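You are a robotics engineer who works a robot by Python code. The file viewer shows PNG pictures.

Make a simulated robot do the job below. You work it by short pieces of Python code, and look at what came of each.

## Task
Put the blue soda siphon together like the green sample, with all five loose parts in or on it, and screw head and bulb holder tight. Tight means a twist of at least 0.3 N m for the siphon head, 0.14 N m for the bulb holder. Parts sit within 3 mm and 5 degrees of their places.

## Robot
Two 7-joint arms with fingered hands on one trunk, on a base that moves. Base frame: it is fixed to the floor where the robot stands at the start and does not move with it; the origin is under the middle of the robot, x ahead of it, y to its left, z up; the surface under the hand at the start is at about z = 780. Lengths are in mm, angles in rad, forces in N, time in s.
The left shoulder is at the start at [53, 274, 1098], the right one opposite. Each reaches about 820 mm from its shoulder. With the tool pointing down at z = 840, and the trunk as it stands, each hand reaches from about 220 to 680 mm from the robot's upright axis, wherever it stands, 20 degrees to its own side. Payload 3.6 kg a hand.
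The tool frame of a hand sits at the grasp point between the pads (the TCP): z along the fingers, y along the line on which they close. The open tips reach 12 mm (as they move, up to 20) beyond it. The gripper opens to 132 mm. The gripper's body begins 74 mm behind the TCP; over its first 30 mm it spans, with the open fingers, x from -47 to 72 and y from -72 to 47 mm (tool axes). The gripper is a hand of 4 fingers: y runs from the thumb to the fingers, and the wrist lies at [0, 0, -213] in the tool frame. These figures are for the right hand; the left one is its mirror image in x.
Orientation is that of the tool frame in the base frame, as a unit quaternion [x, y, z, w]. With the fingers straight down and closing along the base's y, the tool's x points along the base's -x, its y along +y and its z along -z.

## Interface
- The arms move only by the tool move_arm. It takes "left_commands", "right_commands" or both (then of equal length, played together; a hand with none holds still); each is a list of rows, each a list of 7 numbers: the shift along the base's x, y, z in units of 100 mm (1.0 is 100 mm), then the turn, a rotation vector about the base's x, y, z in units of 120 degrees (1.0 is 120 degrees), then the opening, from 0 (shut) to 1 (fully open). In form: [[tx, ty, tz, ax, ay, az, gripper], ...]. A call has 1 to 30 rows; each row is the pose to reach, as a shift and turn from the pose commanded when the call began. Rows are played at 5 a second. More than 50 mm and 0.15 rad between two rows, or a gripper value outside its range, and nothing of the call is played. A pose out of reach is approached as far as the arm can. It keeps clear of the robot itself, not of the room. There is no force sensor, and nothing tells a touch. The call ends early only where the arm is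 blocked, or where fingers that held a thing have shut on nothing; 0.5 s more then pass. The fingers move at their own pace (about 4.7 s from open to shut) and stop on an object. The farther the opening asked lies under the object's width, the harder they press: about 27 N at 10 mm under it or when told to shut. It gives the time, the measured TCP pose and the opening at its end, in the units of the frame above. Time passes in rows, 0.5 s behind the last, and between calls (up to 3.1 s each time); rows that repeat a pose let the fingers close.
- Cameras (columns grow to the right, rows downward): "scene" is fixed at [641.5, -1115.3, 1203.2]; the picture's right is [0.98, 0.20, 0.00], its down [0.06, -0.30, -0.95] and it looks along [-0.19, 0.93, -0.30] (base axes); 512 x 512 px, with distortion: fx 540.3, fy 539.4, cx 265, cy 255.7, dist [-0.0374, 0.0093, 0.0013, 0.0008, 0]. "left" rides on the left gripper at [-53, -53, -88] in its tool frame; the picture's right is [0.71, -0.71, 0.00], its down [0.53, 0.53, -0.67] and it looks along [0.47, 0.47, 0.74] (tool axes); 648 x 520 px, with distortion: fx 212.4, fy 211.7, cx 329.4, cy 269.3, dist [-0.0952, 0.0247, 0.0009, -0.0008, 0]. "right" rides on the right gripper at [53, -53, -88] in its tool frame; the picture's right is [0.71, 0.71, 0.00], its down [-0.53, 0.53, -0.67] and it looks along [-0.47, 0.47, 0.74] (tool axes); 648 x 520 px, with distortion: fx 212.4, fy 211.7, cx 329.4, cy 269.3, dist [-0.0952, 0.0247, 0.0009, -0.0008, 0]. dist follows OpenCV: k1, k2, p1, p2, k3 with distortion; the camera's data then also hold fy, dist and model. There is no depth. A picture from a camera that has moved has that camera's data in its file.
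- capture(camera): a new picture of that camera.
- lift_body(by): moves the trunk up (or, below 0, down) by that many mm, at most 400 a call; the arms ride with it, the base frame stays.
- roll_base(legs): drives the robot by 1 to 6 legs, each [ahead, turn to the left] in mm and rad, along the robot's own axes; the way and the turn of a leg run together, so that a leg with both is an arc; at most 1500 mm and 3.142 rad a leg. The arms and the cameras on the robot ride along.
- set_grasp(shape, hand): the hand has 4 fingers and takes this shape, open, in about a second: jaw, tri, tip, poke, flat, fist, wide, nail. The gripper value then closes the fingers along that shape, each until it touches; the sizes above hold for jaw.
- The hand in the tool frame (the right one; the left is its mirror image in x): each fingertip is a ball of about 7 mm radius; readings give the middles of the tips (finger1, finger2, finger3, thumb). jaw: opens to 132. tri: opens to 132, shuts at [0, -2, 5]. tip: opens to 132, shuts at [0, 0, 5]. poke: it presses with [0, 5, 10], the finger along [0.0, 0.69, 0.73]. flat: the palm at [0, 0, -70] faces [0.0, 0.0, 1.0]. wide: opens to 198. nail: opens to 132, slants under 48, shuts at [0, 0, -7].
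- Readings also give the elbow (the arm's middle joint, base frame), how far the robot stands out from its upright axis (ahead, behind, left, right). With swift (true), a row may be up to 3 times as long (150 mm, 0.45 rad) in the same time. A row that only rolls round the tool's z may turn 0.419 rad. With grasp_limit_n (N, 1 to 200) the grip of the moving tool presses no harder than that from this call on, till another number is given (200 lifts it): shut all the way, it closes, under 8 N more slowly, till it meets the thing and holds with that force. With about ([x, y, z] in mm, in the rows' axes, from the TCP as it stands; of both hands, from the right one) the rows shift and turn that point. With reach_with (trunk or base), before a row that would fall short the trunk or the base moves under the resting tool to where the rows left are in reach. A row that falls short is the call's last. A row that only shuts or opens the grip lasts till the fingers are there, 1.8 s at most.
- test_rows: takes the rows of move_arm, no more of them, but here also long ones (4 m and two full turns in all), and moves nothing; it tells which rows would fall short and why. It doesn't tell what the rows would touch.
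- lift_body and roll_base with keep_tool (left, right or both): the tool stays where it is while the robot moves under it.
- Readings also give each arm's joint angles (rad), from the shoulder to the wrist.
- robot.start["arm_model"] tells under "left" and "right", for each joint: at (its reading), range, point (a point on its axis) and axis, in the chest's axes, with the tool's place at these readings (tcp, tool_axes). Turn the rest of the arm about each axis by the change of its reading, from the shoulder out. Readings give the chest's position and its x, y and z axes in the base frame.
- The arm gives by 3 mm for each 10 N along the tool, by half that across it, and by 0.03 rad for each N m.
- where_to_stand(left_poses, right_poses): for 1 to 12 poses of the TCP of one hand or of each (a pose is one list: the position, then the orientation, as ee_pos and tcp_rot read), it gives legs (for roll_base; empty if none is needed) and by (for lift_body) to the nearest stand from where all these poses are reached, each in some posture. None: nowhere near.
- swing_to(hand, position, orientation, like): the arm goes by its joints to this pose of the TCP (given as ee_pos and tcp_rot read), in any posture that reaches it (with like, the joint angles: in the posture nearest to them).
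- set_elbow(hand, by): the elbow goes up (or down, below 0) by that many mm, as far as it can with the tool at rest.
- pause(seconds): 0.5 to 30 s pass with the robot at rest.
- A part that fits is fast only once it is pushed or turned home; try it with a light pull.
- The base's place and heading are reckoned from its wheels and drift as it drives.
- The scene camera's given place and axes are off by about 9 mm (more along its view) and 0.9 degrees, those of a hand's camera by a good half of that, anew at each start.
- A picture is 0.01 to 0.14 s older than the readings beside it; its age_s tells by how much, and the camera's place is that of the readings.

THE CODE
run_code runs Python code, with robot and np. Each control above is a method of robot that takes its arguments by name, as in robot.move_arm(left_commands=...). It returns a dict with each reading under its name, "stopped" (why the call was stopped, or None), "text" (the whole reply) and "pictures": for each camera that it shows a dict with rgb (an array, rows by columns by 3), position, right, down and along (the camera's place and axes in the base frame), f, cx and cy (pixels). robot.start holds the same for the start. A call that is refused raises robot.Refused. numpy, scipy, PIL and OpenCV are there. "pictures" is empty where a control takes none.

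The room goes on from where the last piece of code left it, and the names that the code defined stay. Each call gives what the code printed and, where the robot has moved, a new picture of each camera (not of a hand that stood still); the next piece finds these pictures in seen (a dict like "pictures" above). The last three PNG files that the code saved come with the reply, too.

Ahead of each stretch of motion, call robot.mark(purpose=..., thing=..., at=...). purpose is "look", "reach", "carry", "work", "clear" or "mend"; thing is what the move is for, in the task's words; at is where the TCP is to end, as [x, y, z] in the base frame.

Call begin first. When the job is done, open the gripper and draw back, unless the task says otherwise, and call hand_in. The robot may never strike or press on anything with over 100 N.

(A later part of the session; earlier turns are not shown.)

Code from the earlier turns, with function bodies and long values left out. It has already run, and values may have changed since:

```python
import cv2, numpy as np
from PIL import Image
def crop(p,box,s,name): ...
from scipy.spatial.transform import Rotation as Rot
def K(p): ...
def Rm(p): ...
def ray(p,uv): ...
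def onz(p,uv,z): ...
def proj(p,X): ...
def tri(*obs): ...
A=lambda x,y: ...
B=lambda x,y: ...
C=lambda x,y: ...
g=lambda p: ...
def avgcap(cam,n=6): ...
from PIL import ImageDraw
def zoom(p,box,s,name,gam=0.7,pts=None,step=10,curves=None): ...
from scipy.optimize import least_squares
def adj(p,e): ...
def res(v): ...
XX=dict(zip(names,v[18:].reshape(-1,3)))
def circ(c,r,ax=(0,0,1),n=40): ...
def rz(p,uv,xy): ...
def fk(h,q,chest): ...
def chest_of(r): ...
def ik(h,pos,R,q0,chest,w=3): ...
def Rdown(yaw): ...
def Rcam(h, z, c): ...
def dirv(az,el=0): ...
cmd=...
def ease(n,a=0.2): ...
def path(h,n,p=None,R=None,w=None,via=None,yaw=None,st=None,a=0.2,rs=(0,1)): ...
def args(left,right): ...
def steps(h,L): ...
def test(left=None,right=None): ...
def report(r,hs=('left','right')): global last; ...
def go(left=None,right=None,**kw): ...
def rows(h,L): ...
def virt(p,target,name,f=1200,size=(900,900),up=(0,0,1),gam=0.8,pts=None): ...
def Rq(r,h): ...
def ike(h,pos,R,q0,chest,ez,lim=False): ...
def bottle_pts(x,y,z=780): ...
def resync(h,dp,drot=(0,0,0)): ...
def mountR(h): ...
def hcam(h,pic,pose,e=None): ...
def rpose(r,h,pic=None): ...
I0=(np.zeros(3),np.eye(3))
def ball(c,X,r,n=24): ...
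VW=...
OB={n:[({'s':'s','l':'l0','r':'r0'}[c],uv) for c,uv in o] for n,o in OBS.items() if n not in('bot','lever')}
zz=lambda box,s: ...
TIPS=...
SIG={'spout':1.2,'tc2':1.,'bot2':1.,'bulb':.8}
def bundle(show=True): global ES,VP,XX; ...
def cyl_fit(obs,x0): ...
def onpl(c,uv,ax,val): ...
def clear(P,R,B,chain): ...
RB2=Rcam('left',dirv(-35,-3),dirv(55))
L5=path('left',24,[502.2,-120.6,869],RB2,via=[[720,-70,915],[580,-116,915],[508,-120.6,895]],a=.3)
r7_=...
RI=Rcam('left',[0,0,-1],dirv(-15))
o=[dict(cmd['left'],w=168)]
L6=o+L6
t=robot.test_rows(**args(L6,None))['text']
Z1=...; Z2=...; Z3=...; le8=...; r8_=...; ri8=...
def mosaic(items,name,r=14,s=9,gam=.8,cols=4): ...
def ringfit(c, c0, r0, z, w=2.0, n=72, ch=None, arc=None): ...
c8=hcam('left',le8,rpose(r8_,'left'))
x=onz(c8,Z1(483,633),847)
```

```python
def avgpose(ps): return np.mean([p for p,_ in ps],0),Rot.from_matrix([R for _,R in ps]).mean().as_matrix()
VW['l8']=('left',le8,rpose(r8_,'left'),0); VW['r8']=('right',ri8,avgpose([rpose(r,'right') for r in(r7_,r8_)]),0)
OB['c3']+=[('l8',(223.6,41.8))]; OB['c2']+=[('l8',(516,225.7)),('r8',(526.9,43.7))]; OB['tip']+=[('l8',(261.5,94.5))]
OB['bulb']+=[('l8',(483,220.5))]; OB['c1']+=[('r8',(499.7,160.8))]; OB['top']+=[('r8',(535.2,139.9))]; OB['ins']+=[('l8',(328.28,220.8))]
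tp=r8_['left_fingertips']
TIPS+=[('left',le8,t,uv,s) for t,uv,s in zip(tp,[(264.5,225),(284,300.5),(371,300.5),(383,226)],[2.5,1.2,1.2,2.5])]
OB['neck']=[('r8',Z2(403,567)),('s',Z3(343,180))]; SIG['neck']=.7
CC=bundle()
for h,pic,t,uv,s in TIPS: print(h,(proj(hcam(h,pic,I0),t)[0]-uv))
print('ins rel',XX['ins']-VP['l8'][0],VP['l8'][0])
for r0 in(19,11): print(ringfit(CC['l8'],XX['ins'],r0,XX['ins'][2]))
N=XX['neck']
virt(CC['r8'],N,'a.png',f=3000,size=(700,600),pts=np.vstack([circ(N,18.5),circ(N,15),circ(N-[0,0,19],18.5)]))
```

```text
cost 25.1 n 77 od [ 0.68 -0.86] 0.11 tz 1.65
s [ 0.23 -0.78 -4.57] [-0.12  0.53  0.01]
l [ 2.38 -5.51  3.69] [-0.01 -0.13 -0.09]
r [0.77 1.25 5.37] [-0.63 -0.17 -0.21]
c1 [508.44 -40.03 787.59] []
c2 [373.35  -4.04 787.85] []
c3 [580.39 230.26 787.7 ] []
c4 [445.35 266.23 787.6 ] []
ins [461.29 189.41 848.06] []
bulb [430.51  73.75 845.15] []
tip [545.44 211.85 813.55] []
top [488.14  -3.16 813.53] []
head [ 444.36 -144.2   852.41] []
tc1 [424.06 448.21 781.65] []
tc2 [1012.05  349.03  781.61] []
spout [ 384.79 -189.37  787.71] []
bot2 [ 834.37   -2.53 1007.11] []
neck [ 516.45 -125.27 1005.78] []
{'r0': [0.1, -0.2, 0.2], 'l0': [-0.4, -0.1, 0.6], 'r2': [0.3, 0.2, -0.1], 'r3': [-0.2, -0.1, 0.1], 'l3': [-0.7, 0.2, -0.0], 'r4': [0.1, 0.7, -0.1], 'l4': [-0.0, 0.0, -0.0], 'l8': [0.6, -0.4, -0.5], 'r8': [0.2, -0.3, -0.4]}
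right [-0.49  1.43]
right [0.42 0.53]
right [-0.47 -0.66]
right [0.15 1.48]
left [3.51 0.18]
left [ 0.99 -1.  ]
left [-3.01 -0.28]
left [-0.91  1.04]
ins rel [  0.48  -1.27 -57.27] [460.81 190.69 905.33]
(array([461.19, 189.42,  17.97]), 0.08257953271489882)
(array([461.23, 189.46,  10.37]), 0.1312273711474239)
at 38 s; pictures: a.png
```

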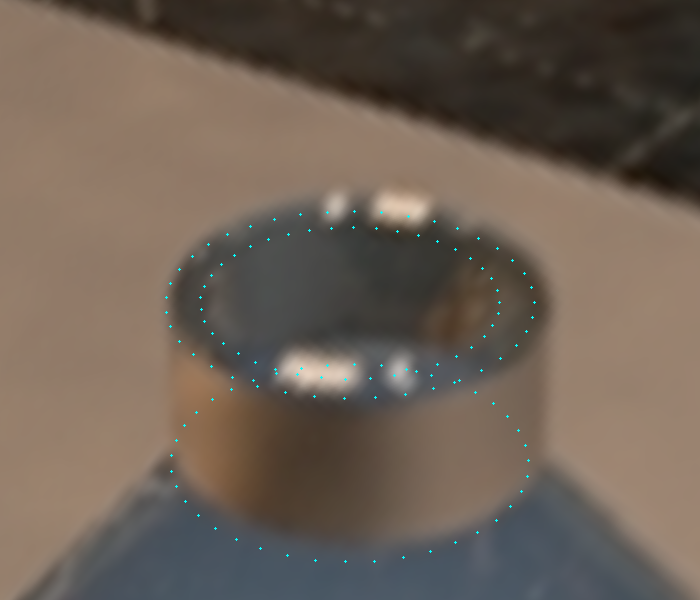

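```python
L7=path('left',6,[462.2,189.4,850.6],w=48); L7+=[dict(L7[-1]),dict(L7[-1],w=0)]
robot.mark(purpose='reach',thing='neck insert (white sleeve)',at=[462.2,189.4,850.6])
r9_=go(L7,grasp_limit_n=10)
le9=avgcap('left'); Z1=zoom(le9,(250,190,410,340),6,'a.png')
L8=path('left',18,[517,-125.5,1092],via=[[462,189,890],[470,120,1040],[505,-70,1098]])
test(L8+path('left',4,[517,-125.5,1012],st=L8[-1]))
```

```text
t 41.1 stopped None chest [66.7, 2.7, 1172.5]
left cmd [462.2 189.4 850.6] err [-0.1  0.3  0.6] fk err [-0.6  1.2  3.1] rot err [ 0.03 -0.11 -0.09] fk rot [0.02 0.01 0.08] w 28.1 
   q [0.799, 1.016, -0.979, 2.121, 1.194, -1.583, -2.84] elbow [372.8, 467.2, 1073.5] 
   tips [[-22.7, -0.2, 4.9], [0.4, 22.3, 5.3], [22.7, 0.2, 4.4], [-0.2, -20.0, 6.4]]
["left joints allow a turn about the tool's z of: [0.175, -6.109]"]
[(np.float64(34.7), 0.0)]
every row is in reach
left fingertips at the last pose, as now bent (base frame): [[536.0, -114.0, 1007.0], [506.0, -105.0, 1007.0], [498.0, -136.0, 1007.0], [527.0, -142.0, 1006.0]]
at 41 s; pictures: scene, left, a.png
```

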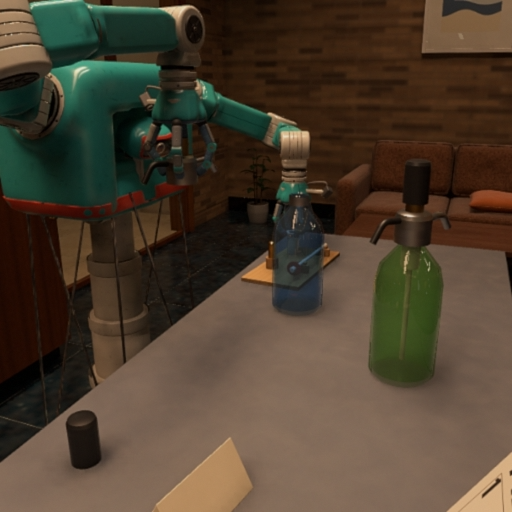

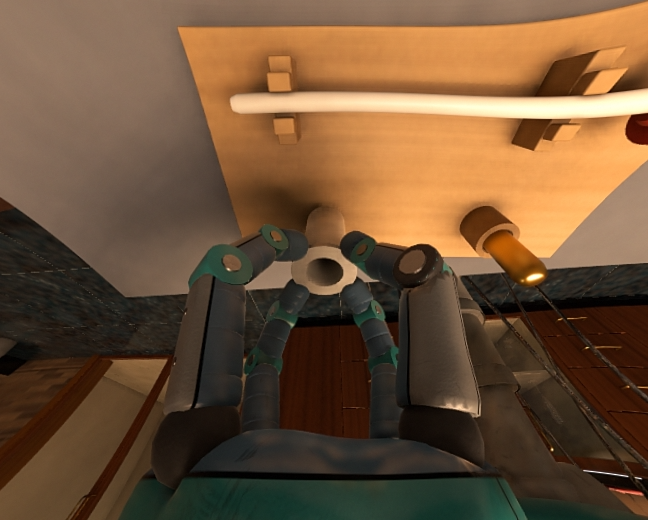

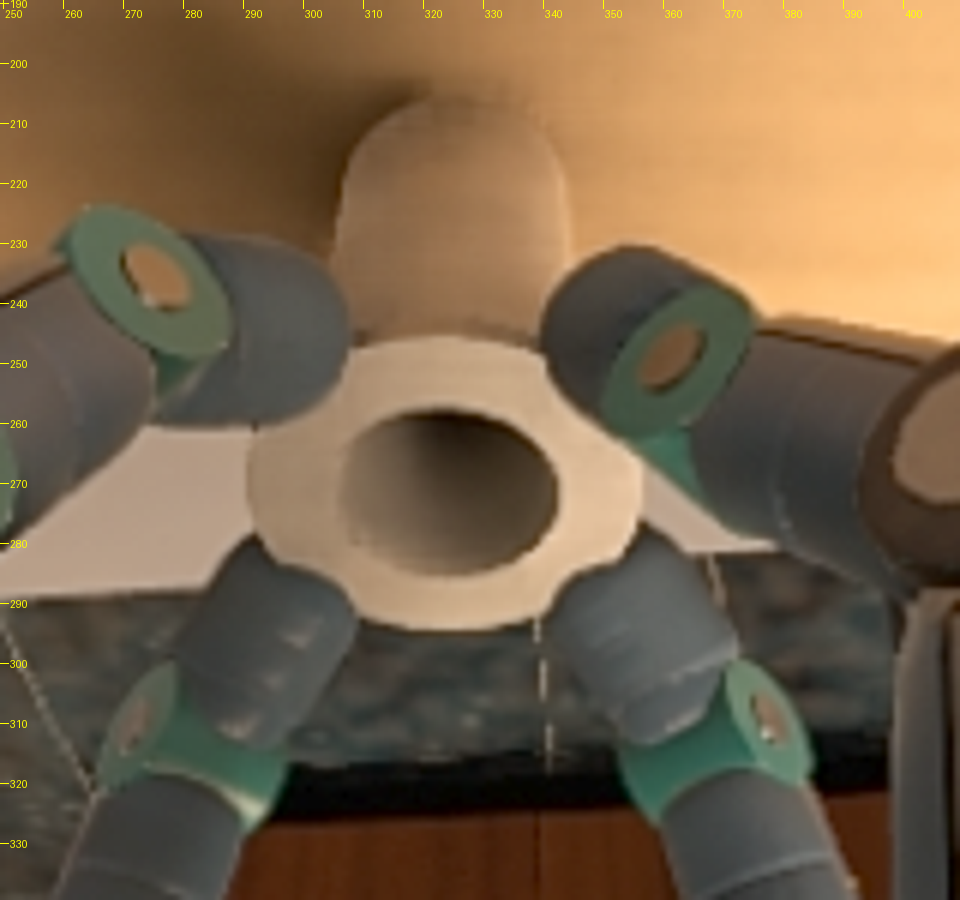

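```python
sc9=avgcap('scene',10); ri9=avgcap('right')
Z2=zoom(sc9,(265,200,320,260),14,'a.png',gam=.5)
c9=hcam('left',le9,rpose(r9_,'left')); c8=hcam('left',le8,rpose(r8_,'left'))
print(rpose(r8_,'left')[0],rpose(r9_,'left')[0],le8['position'],le9['position'])
for z in(842,845,848):
    print(z,ringfit(c9,onz(c9,(324.3,271.3),z),10.5,z)[0],ringfit(c8,onz(c8,(328.3,220.8),z),10.5,z)[0])
virt(hcam('right',ri9,VP['r8']),[461,189,848],'b.png',f=5000,size=(700,700))
mosaic([(le9,(178,27),'c3'),(le9,(230,103.5),'tip'),(le9,(531,273),'bulb'),(le9,(550,259),'c2')],'c.png')
```

```text
[460.25 191.04 905.87] [462.35 190.14 851.74] [532.6 173.7 994. ] [534.3 171.3 939.7]
842 [455.91 193.07  11.15] [457.13 190.78  10.83]
845 [458.51 192.22  10.76] [458.71 190.36  10.63]
848 [461.15 191.42  10.4 ] [460.31 189.88  10.37]
at 41 s; pictures: a.png, b.png, c.png
```

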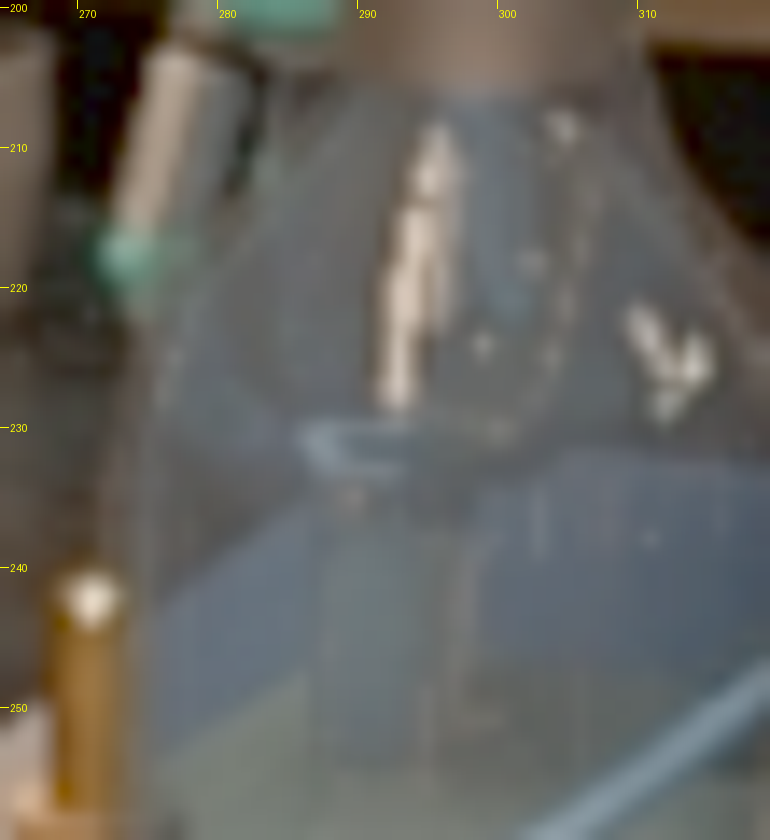

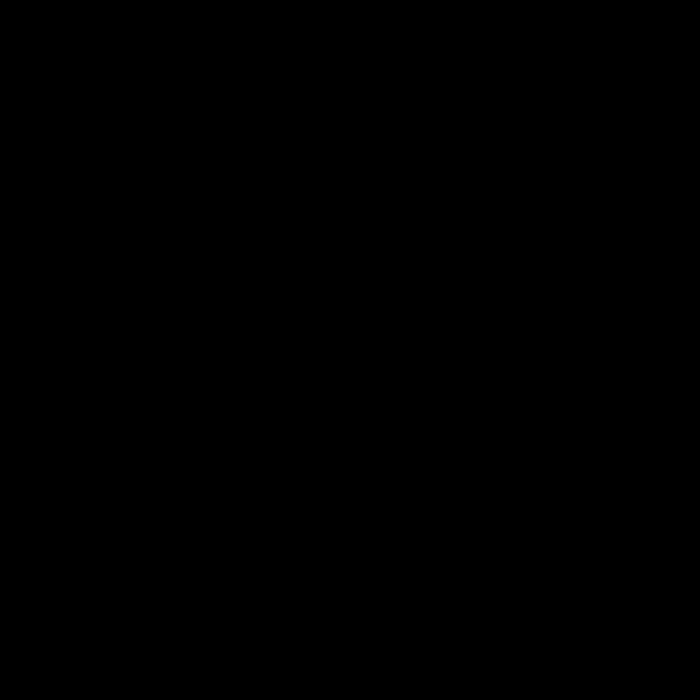

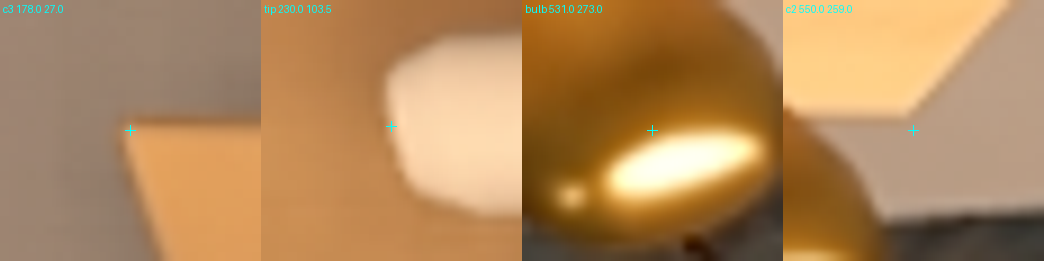

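```python
robot.mark(purpose='carry',thing='neck insert (white sleeve)',at=[517,-125.5,1012])
r10_=go(path('left',5,[462.2,186,890]))
le10=avgcap('left'); Z1=zoom(le10,(250,190,410,340),6,'a.png')
```

```text
t 43.4 stopped None chest [66.7, 2.7, 1172.6]
left cmd [462.2 186.  890. ] err [-1.2  0.8  1.2] fk err [-1.3  2.   3.3] rot err [ 0.03 -0.11 -0.09] fk rot [-0.03 -0.11 -0.01] w 27.8 
   q [0.862, 1.042, -0.93, 2.169, 1.288, -1.644, -2.806] elbow [380.0, 464.9, 1093.0] 
   tips [[-22.7, -0.2, 4.9], [0.4, 22.3, 5.3], [22.7, 0.2, 4.4], [-0.2, -20.0, 6.4]]
["left joints allow a turn about the tool's z of: [0.175, -5.934]"]
at 43 s; pictures: scene, left, a.png
```

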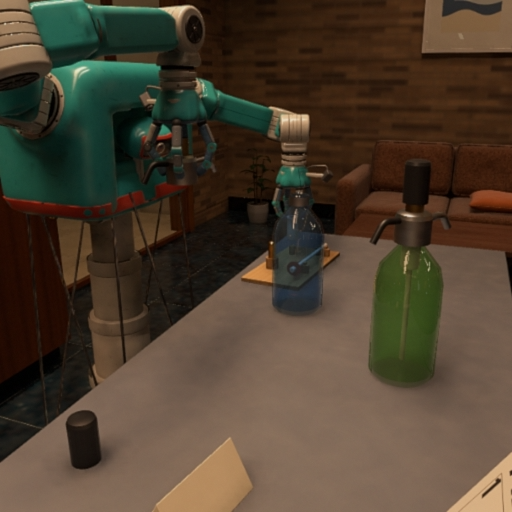

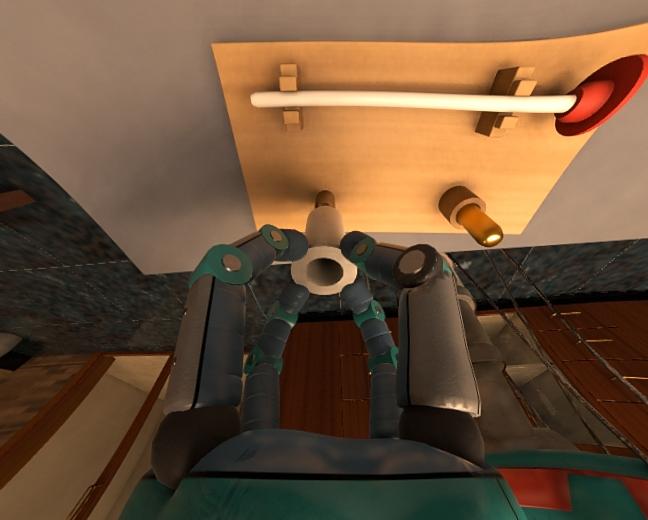

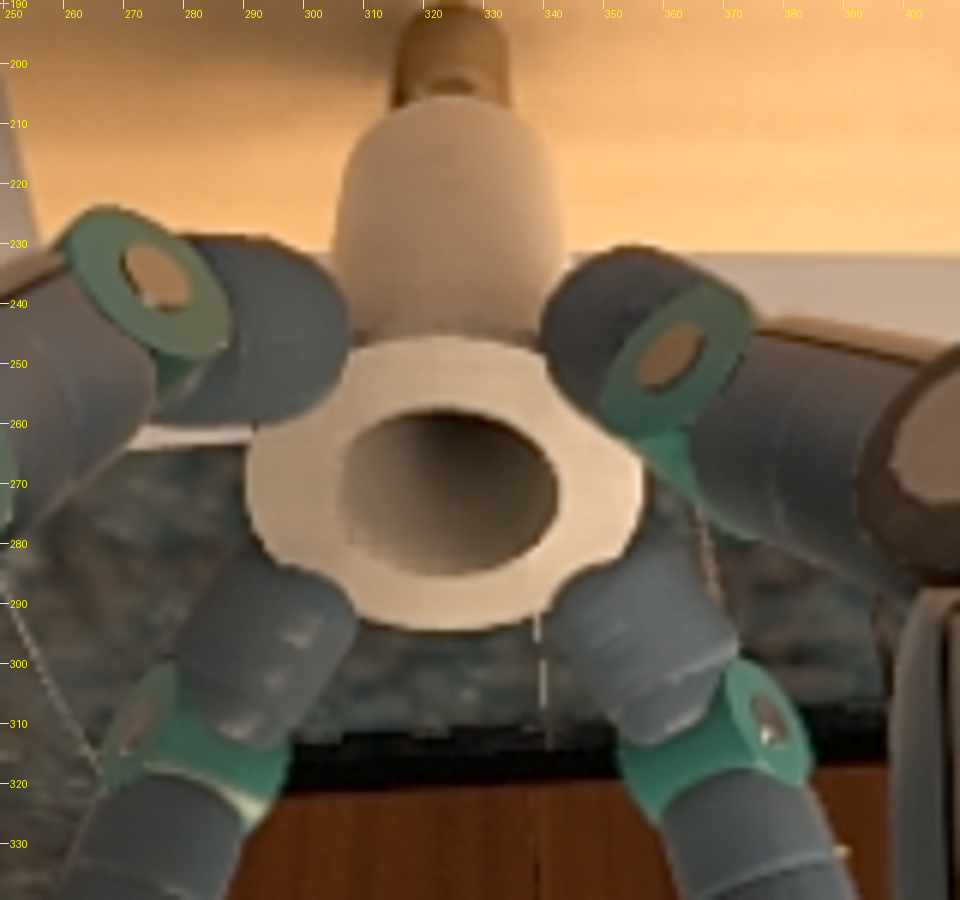

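```python
L8=path('left',18,[517.5,-127,1090],via=[[462.2,185,925],[470,120,1040],[505,-70,1096]])
r11_=go(L8)
sc11=avgcap('scene');ri11=avgcap('right');le11=avgcap('left')
Z1=zoom(le11,(275,150,385,260),8,'a.png')
cr=hcam('right',ri11,VP['r8']); V2=virt(cr,N+[0,0,25],'b.png',f=2500,size=(700,900))
cs=adj(sc11,ES); V3=virt(cs,N+[0,0,25],'c.png',f=8000,size=(700,900),gam=.6)
```

```text
t 47.5 stopped None chest [66.8, 2.6, 1172.3]
left cmd [ 517.5 -127.  1090. ] err [2.8 0.1 1.2] fk err [ 1.  -0.1  1.6] rot err [ 0.03 -0.11 -0.09] fk rot [ 0.02 -0.1  -0.07] w 28.5 
   q [1.785, 0.213, -1.124, 1.042, 1.642, -1.759, -2.815] elbow [437.0, 147.1, 1252.8] 
   tips [[-22.7, -0.2, 4.9], [0.4, 22.3, 5.3], [22.7, 0.2, 4.4], [-0.2, -20.0, 6.4]]
["left joints allow a turn about the tool's z of: [0.175, -5.934]"]
at 48 s; pictures: scene, left, a.png, b.png, c.png
```

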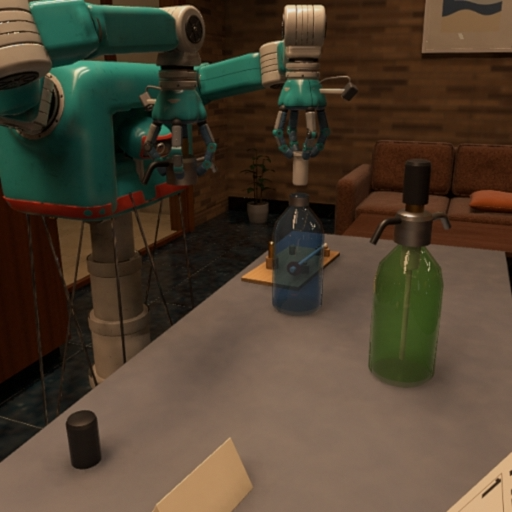

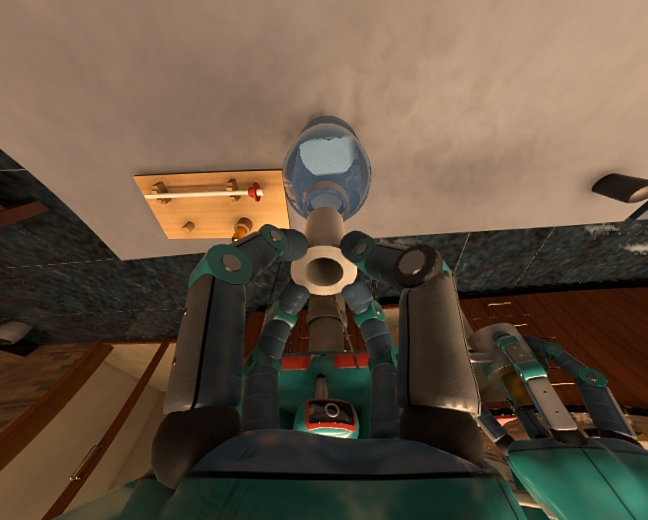

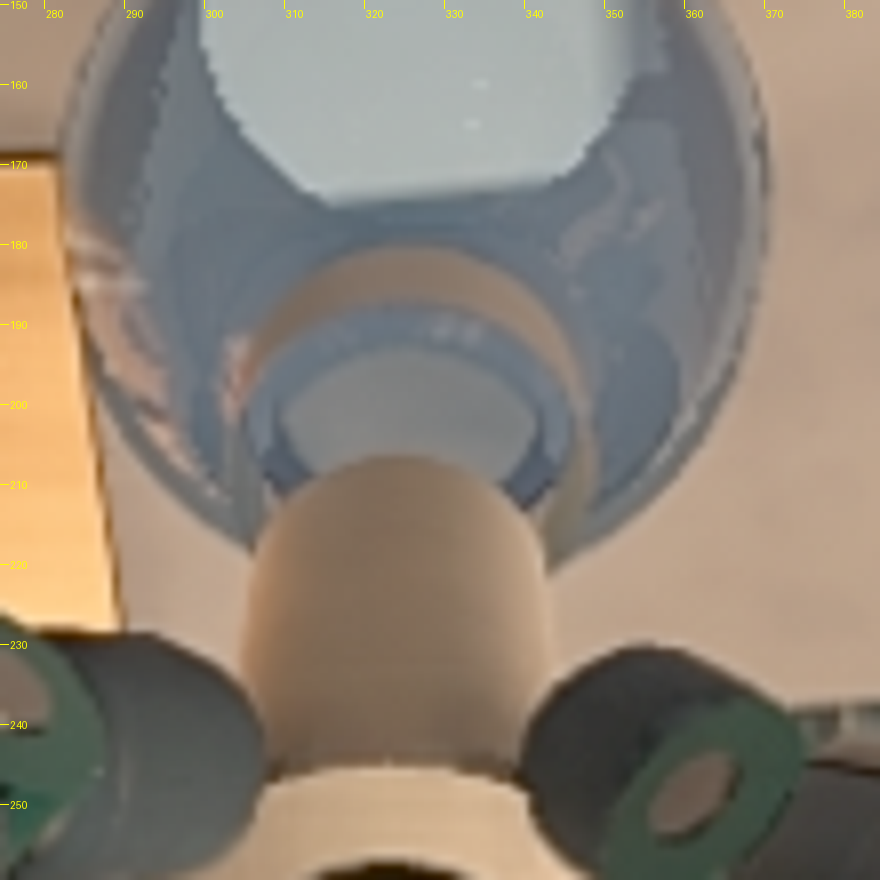

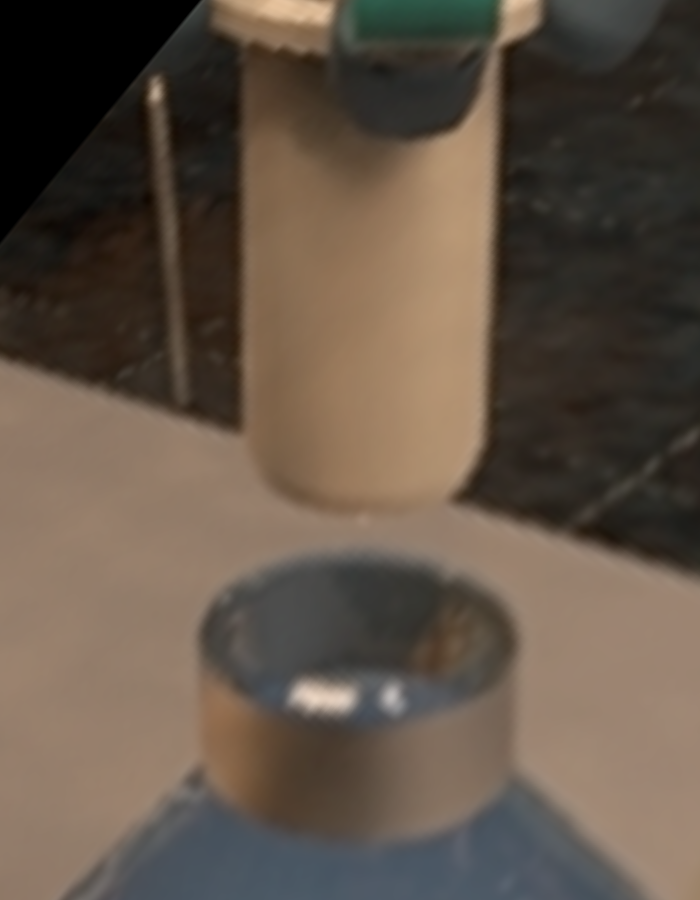

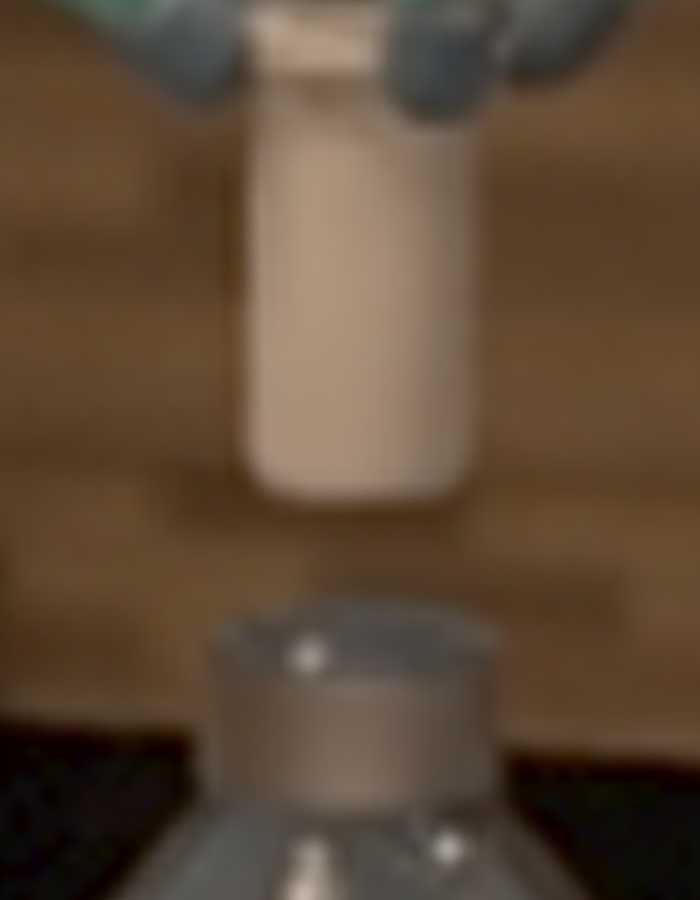

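```python
L9=path('left',12,[516.5,-126.8,1014.5],via=[[516.7,-126.9,1075]])
r12_=go(L9)
sc12=avgcap('scene');ri12=avgcap('right');le12=avgcap('left')
Z1=zoom(le12,(250,190,410,340),6,'a.png')
cr=hcam('right',ri12,VP['r8']); V2=virt(cr,N+[0,0,25],'b.png',f=2500,size=(700,900))
cs=adj(sc12,ES); V3=virt(cs,N+[0,0,25],'c.png',f=8000,size=(700,900),gam=.6)
```

```text
t 50.4 stopped None chest [66.7, 2.7, 1172.3]
left cmd [ 516.5 -126.8 1014.5] err [1.1 1.  2.5] fk err [-1.  -0.   4.6] rot err [-0.05 -0.25 -0.09] fk rot [-0.05 -0.21 -0.03] w 28.1 
   q [1.669, 0.209, -1.204, 1.133, 1.583, -1.644, -2.77] elbow [442.7, 154.0, 1208.9] 
   tips [[-22.7, -0.2, 4.9], [0.4, 22.3, 5.3], [22.7, 0.2, 4.4], [-0.2, -20.0, 6.4]]
["left joints allow a turn about the tool's z of: [0.175, -5.76]"]
at 50 s; pictures: scene, left, a.png, b.png, c.png
```

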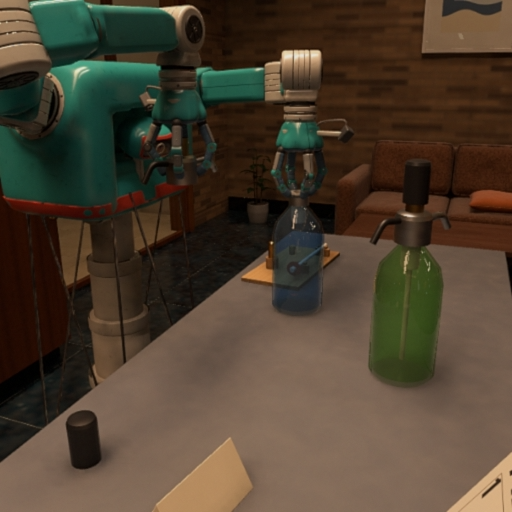

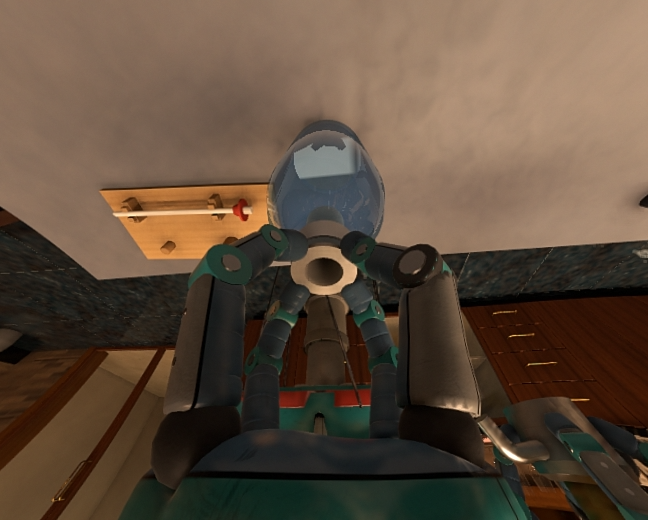

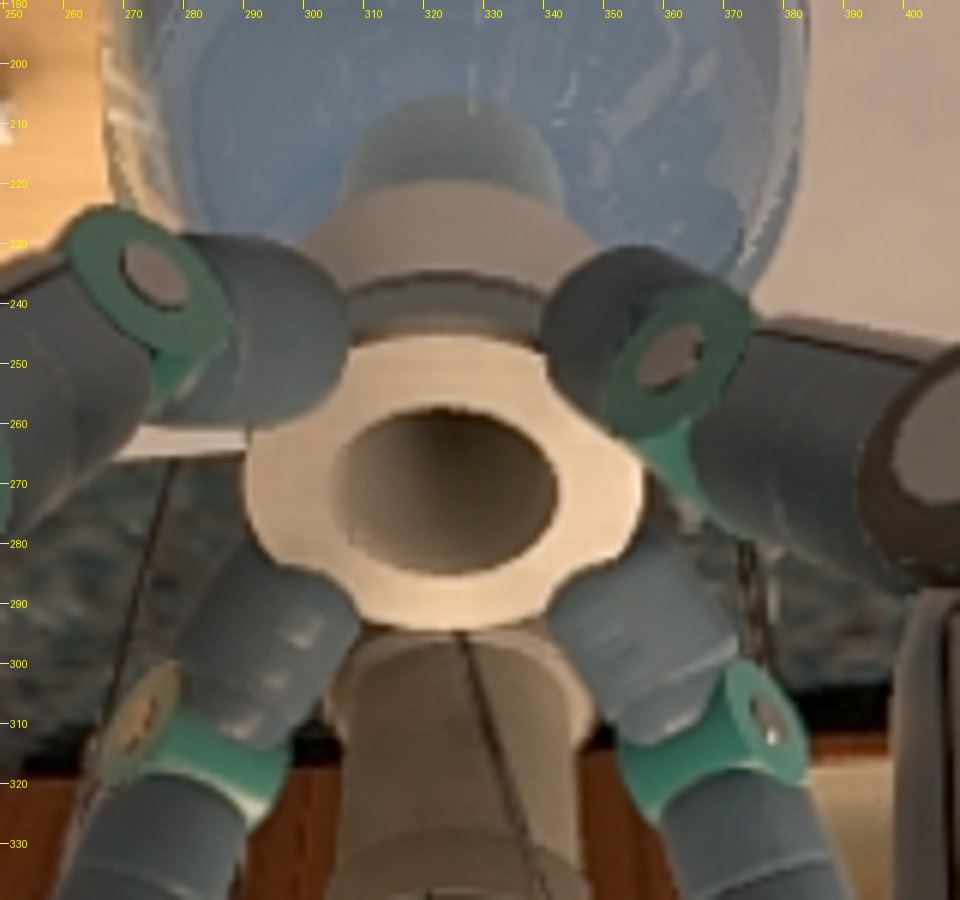

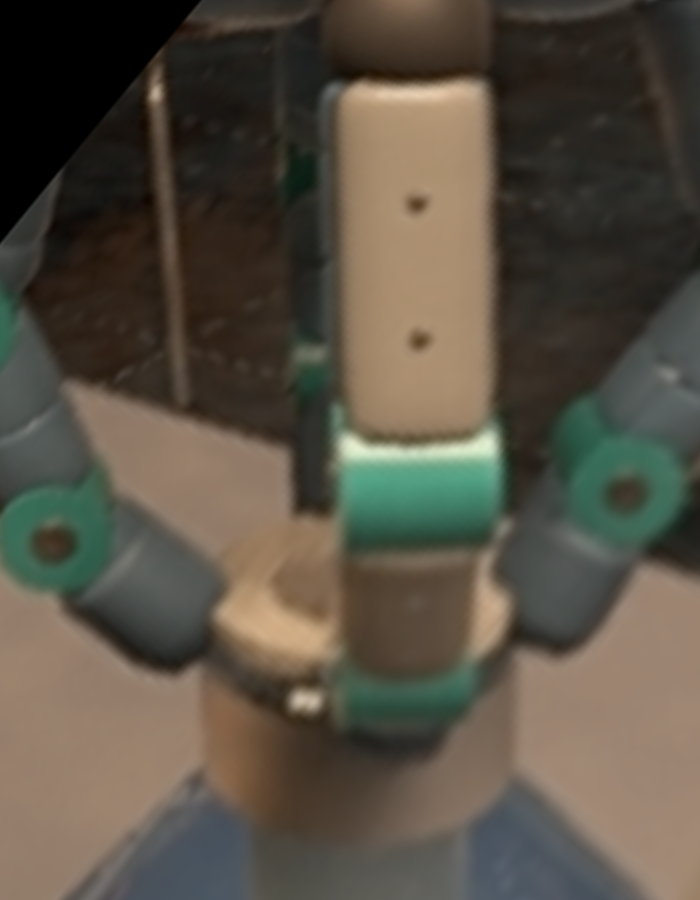

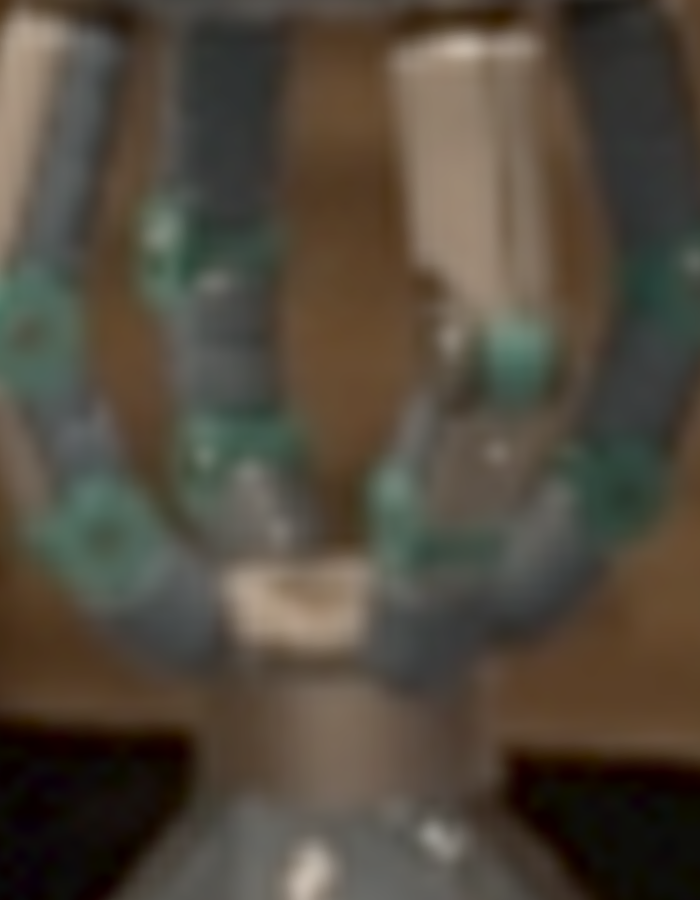

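```python
robot.mark(purpose='clear',thing='neck insert (white sleeve)',at=[516.5,-126.8,1014.5])
r13_=go([dict(cmd['left'],w=50)])
sc13=avgcap('scene');ri13=avgcap('right');le13=avgcap('left')
cr=hcam('right',ri13,VP['r8']); V2=virt(cr,N+[0,0,25],'b.png',f=2500,size=(700,900))
T0,T1=XX['top'],XX['tip']; TD=(T1-T0)/np.linalg.norm(T1-T0); print(np.linalg.norm(T1-T0),TD,np.degrees(np.arctan2(TD[1],TD[0])))
pts=np.vstack([[T0+TD*s for s in range(0,230,10)],circ(T0+TD*14,15,TD),circ(T0+TD*17,15,TD),circ(T0+TD*30,8,TD,16),circ(T0+TD*100,4,TD,12)])
virt(CC['l8'],T0+TD*50,'a.png',f=1500,size=(900,700),pts=pts)
virt(hcam('left',le10,rpose(r10_,'left')),T0+TD*60,'c.png',f=1500,size=(900,700),pts=pts)
```

```text
t 51.9 stopped None chest [66.8, 2.6, 1172.3]
left cmd [ 516.5 -126.8 1014.5] err [-1.  -0.5 -0.9] fk err [-1.7 -0.3  2.6] rot err [ 0.03 -0.11 -0.09] fk rot [-0.11  0.01  0.04] w 49.4 
   q [1.665, 0.208, -1.204, 1.134, 1.583, -1.642, -2.768] elbow [442.2, 154.2, 1209.2] 
   tips [[-32.3, 0.5, 5.4], [0.1, 32.6, 5.0], [31.7, 0.2, 5.8], [0.0, -31.6, 5.0]]
["left joints allow a turn about the tool's z of: [0.175, -5.76]"]
222.51369394817993 [0.26 0.97 0.  ] 75.07664290711327
at 52 s; pictures: scene, left, b.png, a.png, c.png
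```

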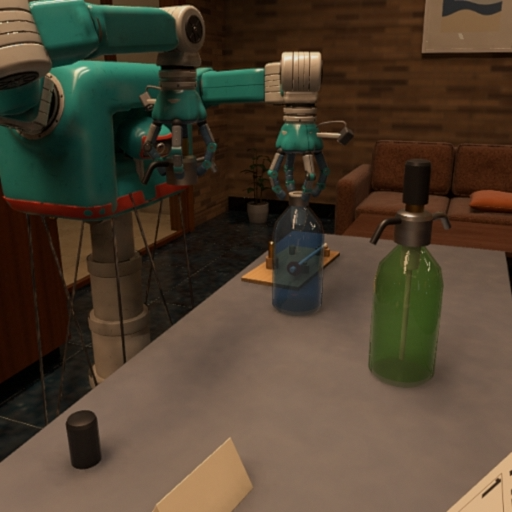

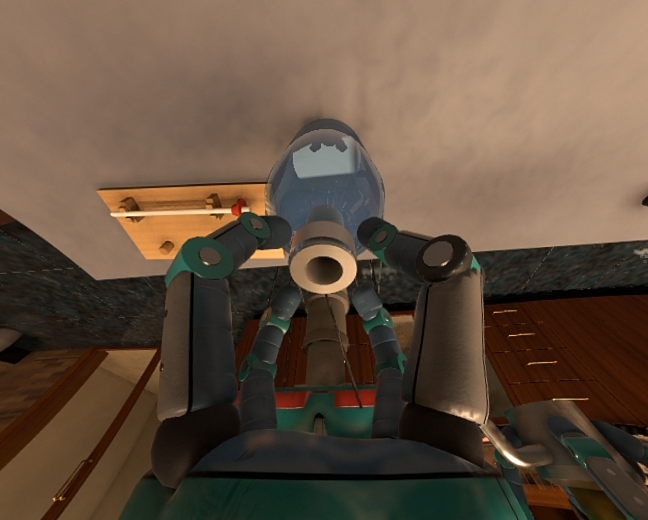

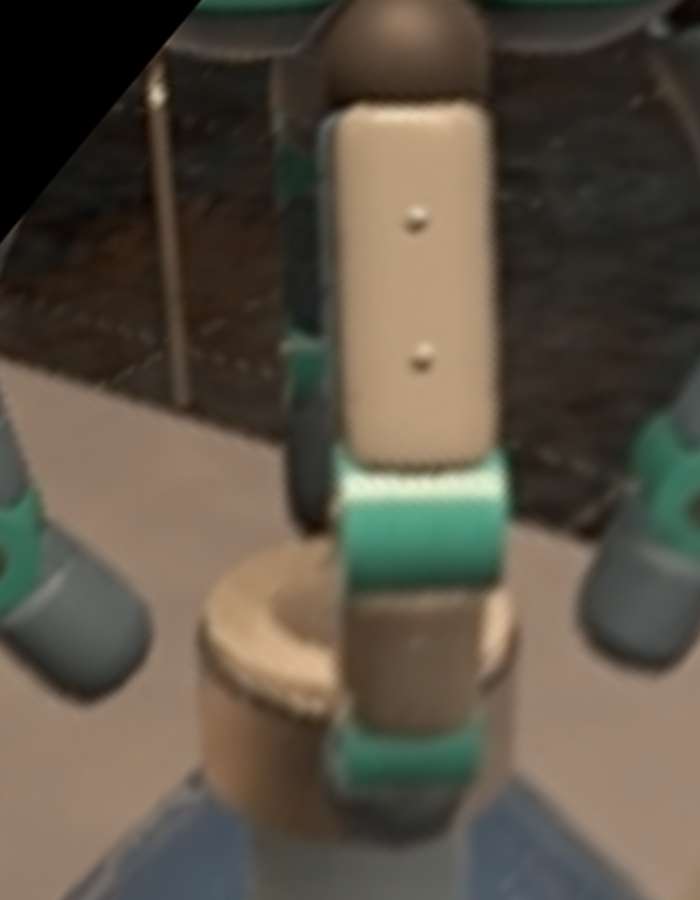

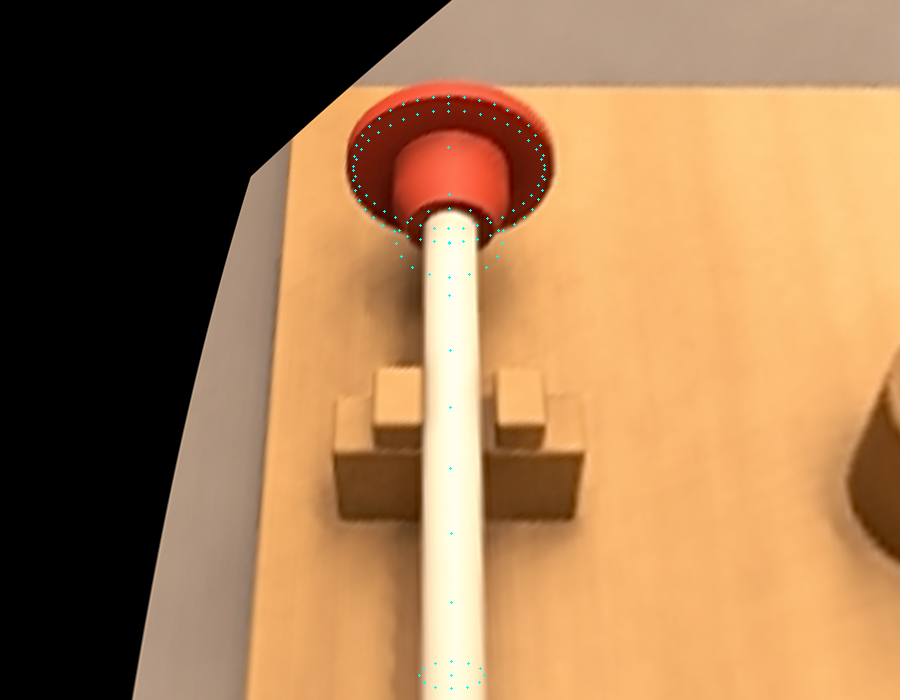

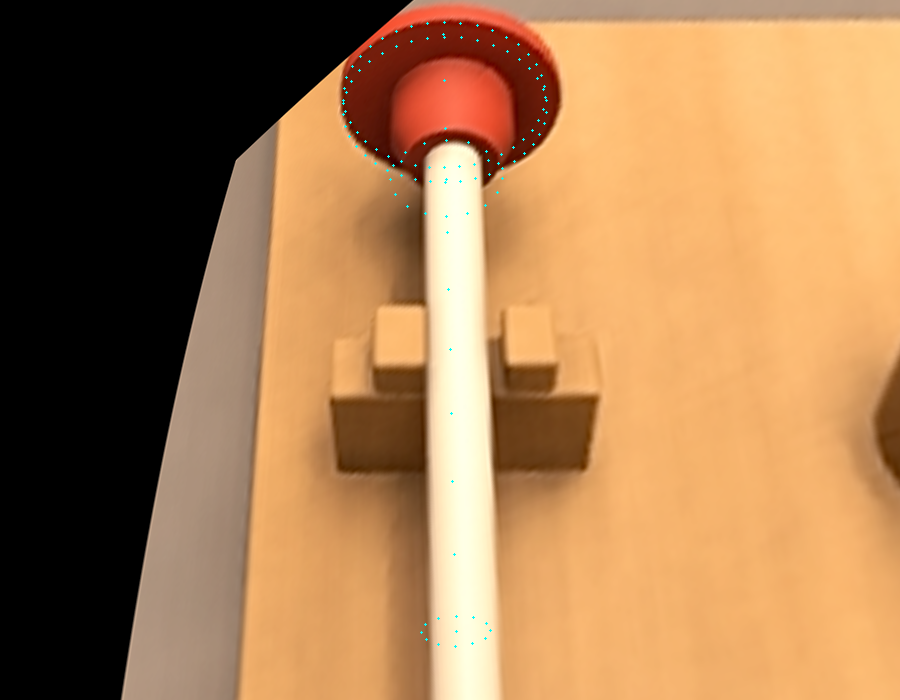

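```python
G=T0+TD*96; print(G)
L10=path('left',14,[G[0]+.5,G[1],858],w=50,via=[[516,-124,1042],[514,-30,1030],[513,70,940]])
for k in L10[4:]: k['w']=32
robot.mark(purpose='reach',thing='riser tube',at=[G[0],G[1],817.5])
r14_=go(L10)
le14=avgcap('left'); c14=hcam('left',le14,rpose(r14_,'left'))
Z1=zoom(le14,(130,170,530,300),3,'a.png',pts=proj(c14,[T0+TD*s for s in list(range(0,230,20))+[222.5]]),step=20)
Z2=zoom(le14,(290,200,370,270),10,'b.png',pts=proj(c14,[T0+TD*s for s in range(0,230,10)]))
print(rpose(r14_,'left')[0])
```

```text
[512.86  89.6  813.54]
t 55.2 stopped None chest [67.9, 2.4, 1170.4]
left cmd [513.4  89.6 858. ] err [0.5 3.2 0.1] fk err [1.3 2.3 1. ] rot err [-0.   -0.   -0.09] fk rot [ 0.02 -0.07  0.08] w 33.1 
   q [1.197, 0.787, -1.307, 1.799, 1.34, -1.429, -2.77] elbow [438.9, 366.5, 1118.1] 
   tips [[-22.0, 0.3, 4.7], [0.3, 22.3, 5.2], [22.0, 0.0, 4.6], [0.1, -22.8, 4.9]]
["left joints allow a turn about the tool's z of: [0.175, -5.934]"]
[514.77  92.36 857.84]
at 55 s; pictures: scene, left, a.png, b.png
```

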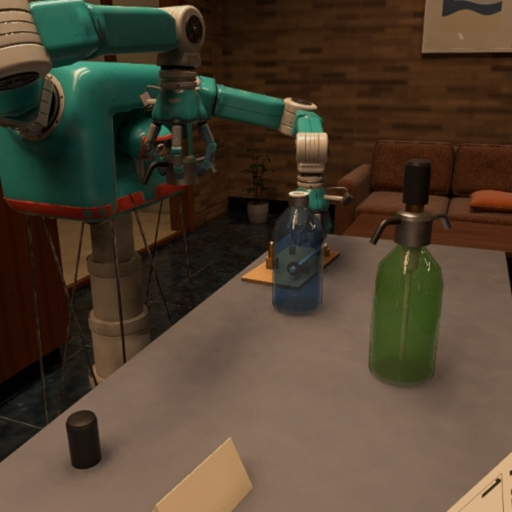

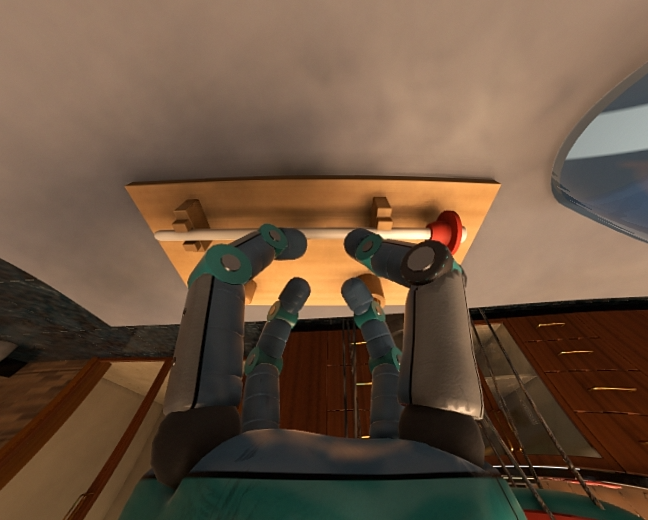

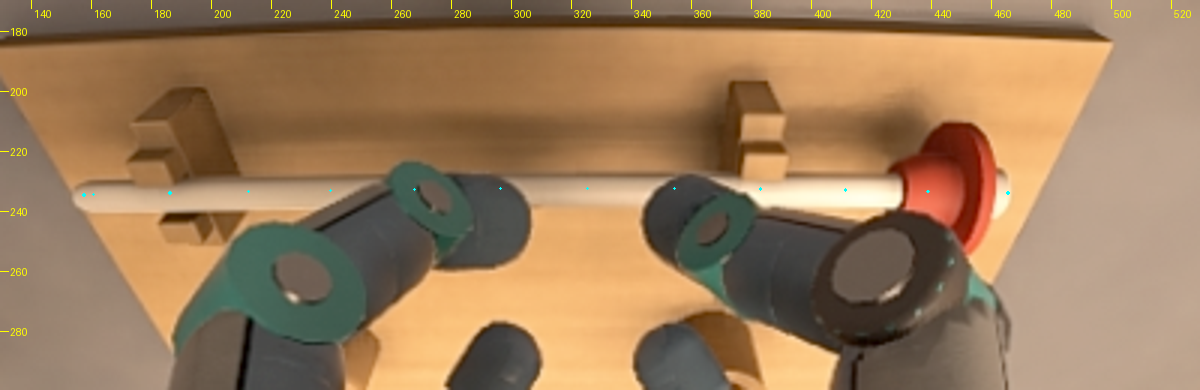

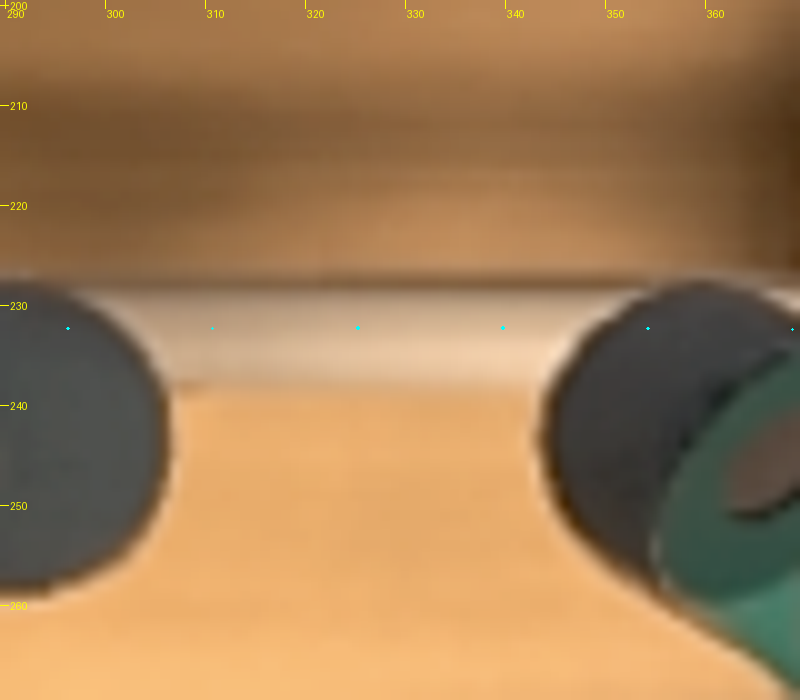

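```python
L11=path('left',5,[512.3,89.6,817.2]); L11+=[dict(L11[-1]),dict(L11[-1],w=0)]
r15_=go(L11,grasp_limit_n=9)
le15=avgcap('left'); c15=hcam('left',le15,rpose(r15_,'left'))
Z1=zoom(le15,(260,210,400,330),7,'a.png',pts=proj(c15,[T0+TD*s for s in list(range(0,230,20))+[222.5]]))
RT=Rcam('left',dirv(-35),dirv(55))
L12=path('left',22,[513,-123.5,1165],RT,via=[[512.3,89.6,860],[505,70,1020],[505,-30,1160]],rs=(.12,.85))
test(L12+path('left',4,[513,-123.5,1040],st=L12[-1]))
```

```text
t 58.2 stopped None chest [68.0, 2.4, 1170.3]
left cmd [512.3  89.6 817.2] err [-0.2  1.2 -0.3] fk err [ 0.4  0.7 -1.3] rot err [ 0.03 -0.11 -0.09] fk rot [-0.05 -0.02  0.03] w 5.4 
   q [1.136, 0.742, -1.349, 1.74, 1.267, -1.367, -2.784] elbow [437.1, 362.5, 1098.2] 
   tips [[-7.0, 0.3, 4.7], [-0.1, 6.9, 4.1], [7.0, -0.2, 3.7], [0.4, -6.9, 3.8]]
["left joints allow a turn about the tool's z of: [0.175, -6.283]"]
[(np.float64(37.7), 0.143)]
every row is in reach
left fingertips at the last pose, as now bent (base frame): [[519.0, -121.0, 1035.0], [514.0, -129.0, 1035.0], [513.0, -129.0, 1045.0], [519.0, -121.0, 1045.0]]
at 58 s; pictures: scene, left, a.png
```

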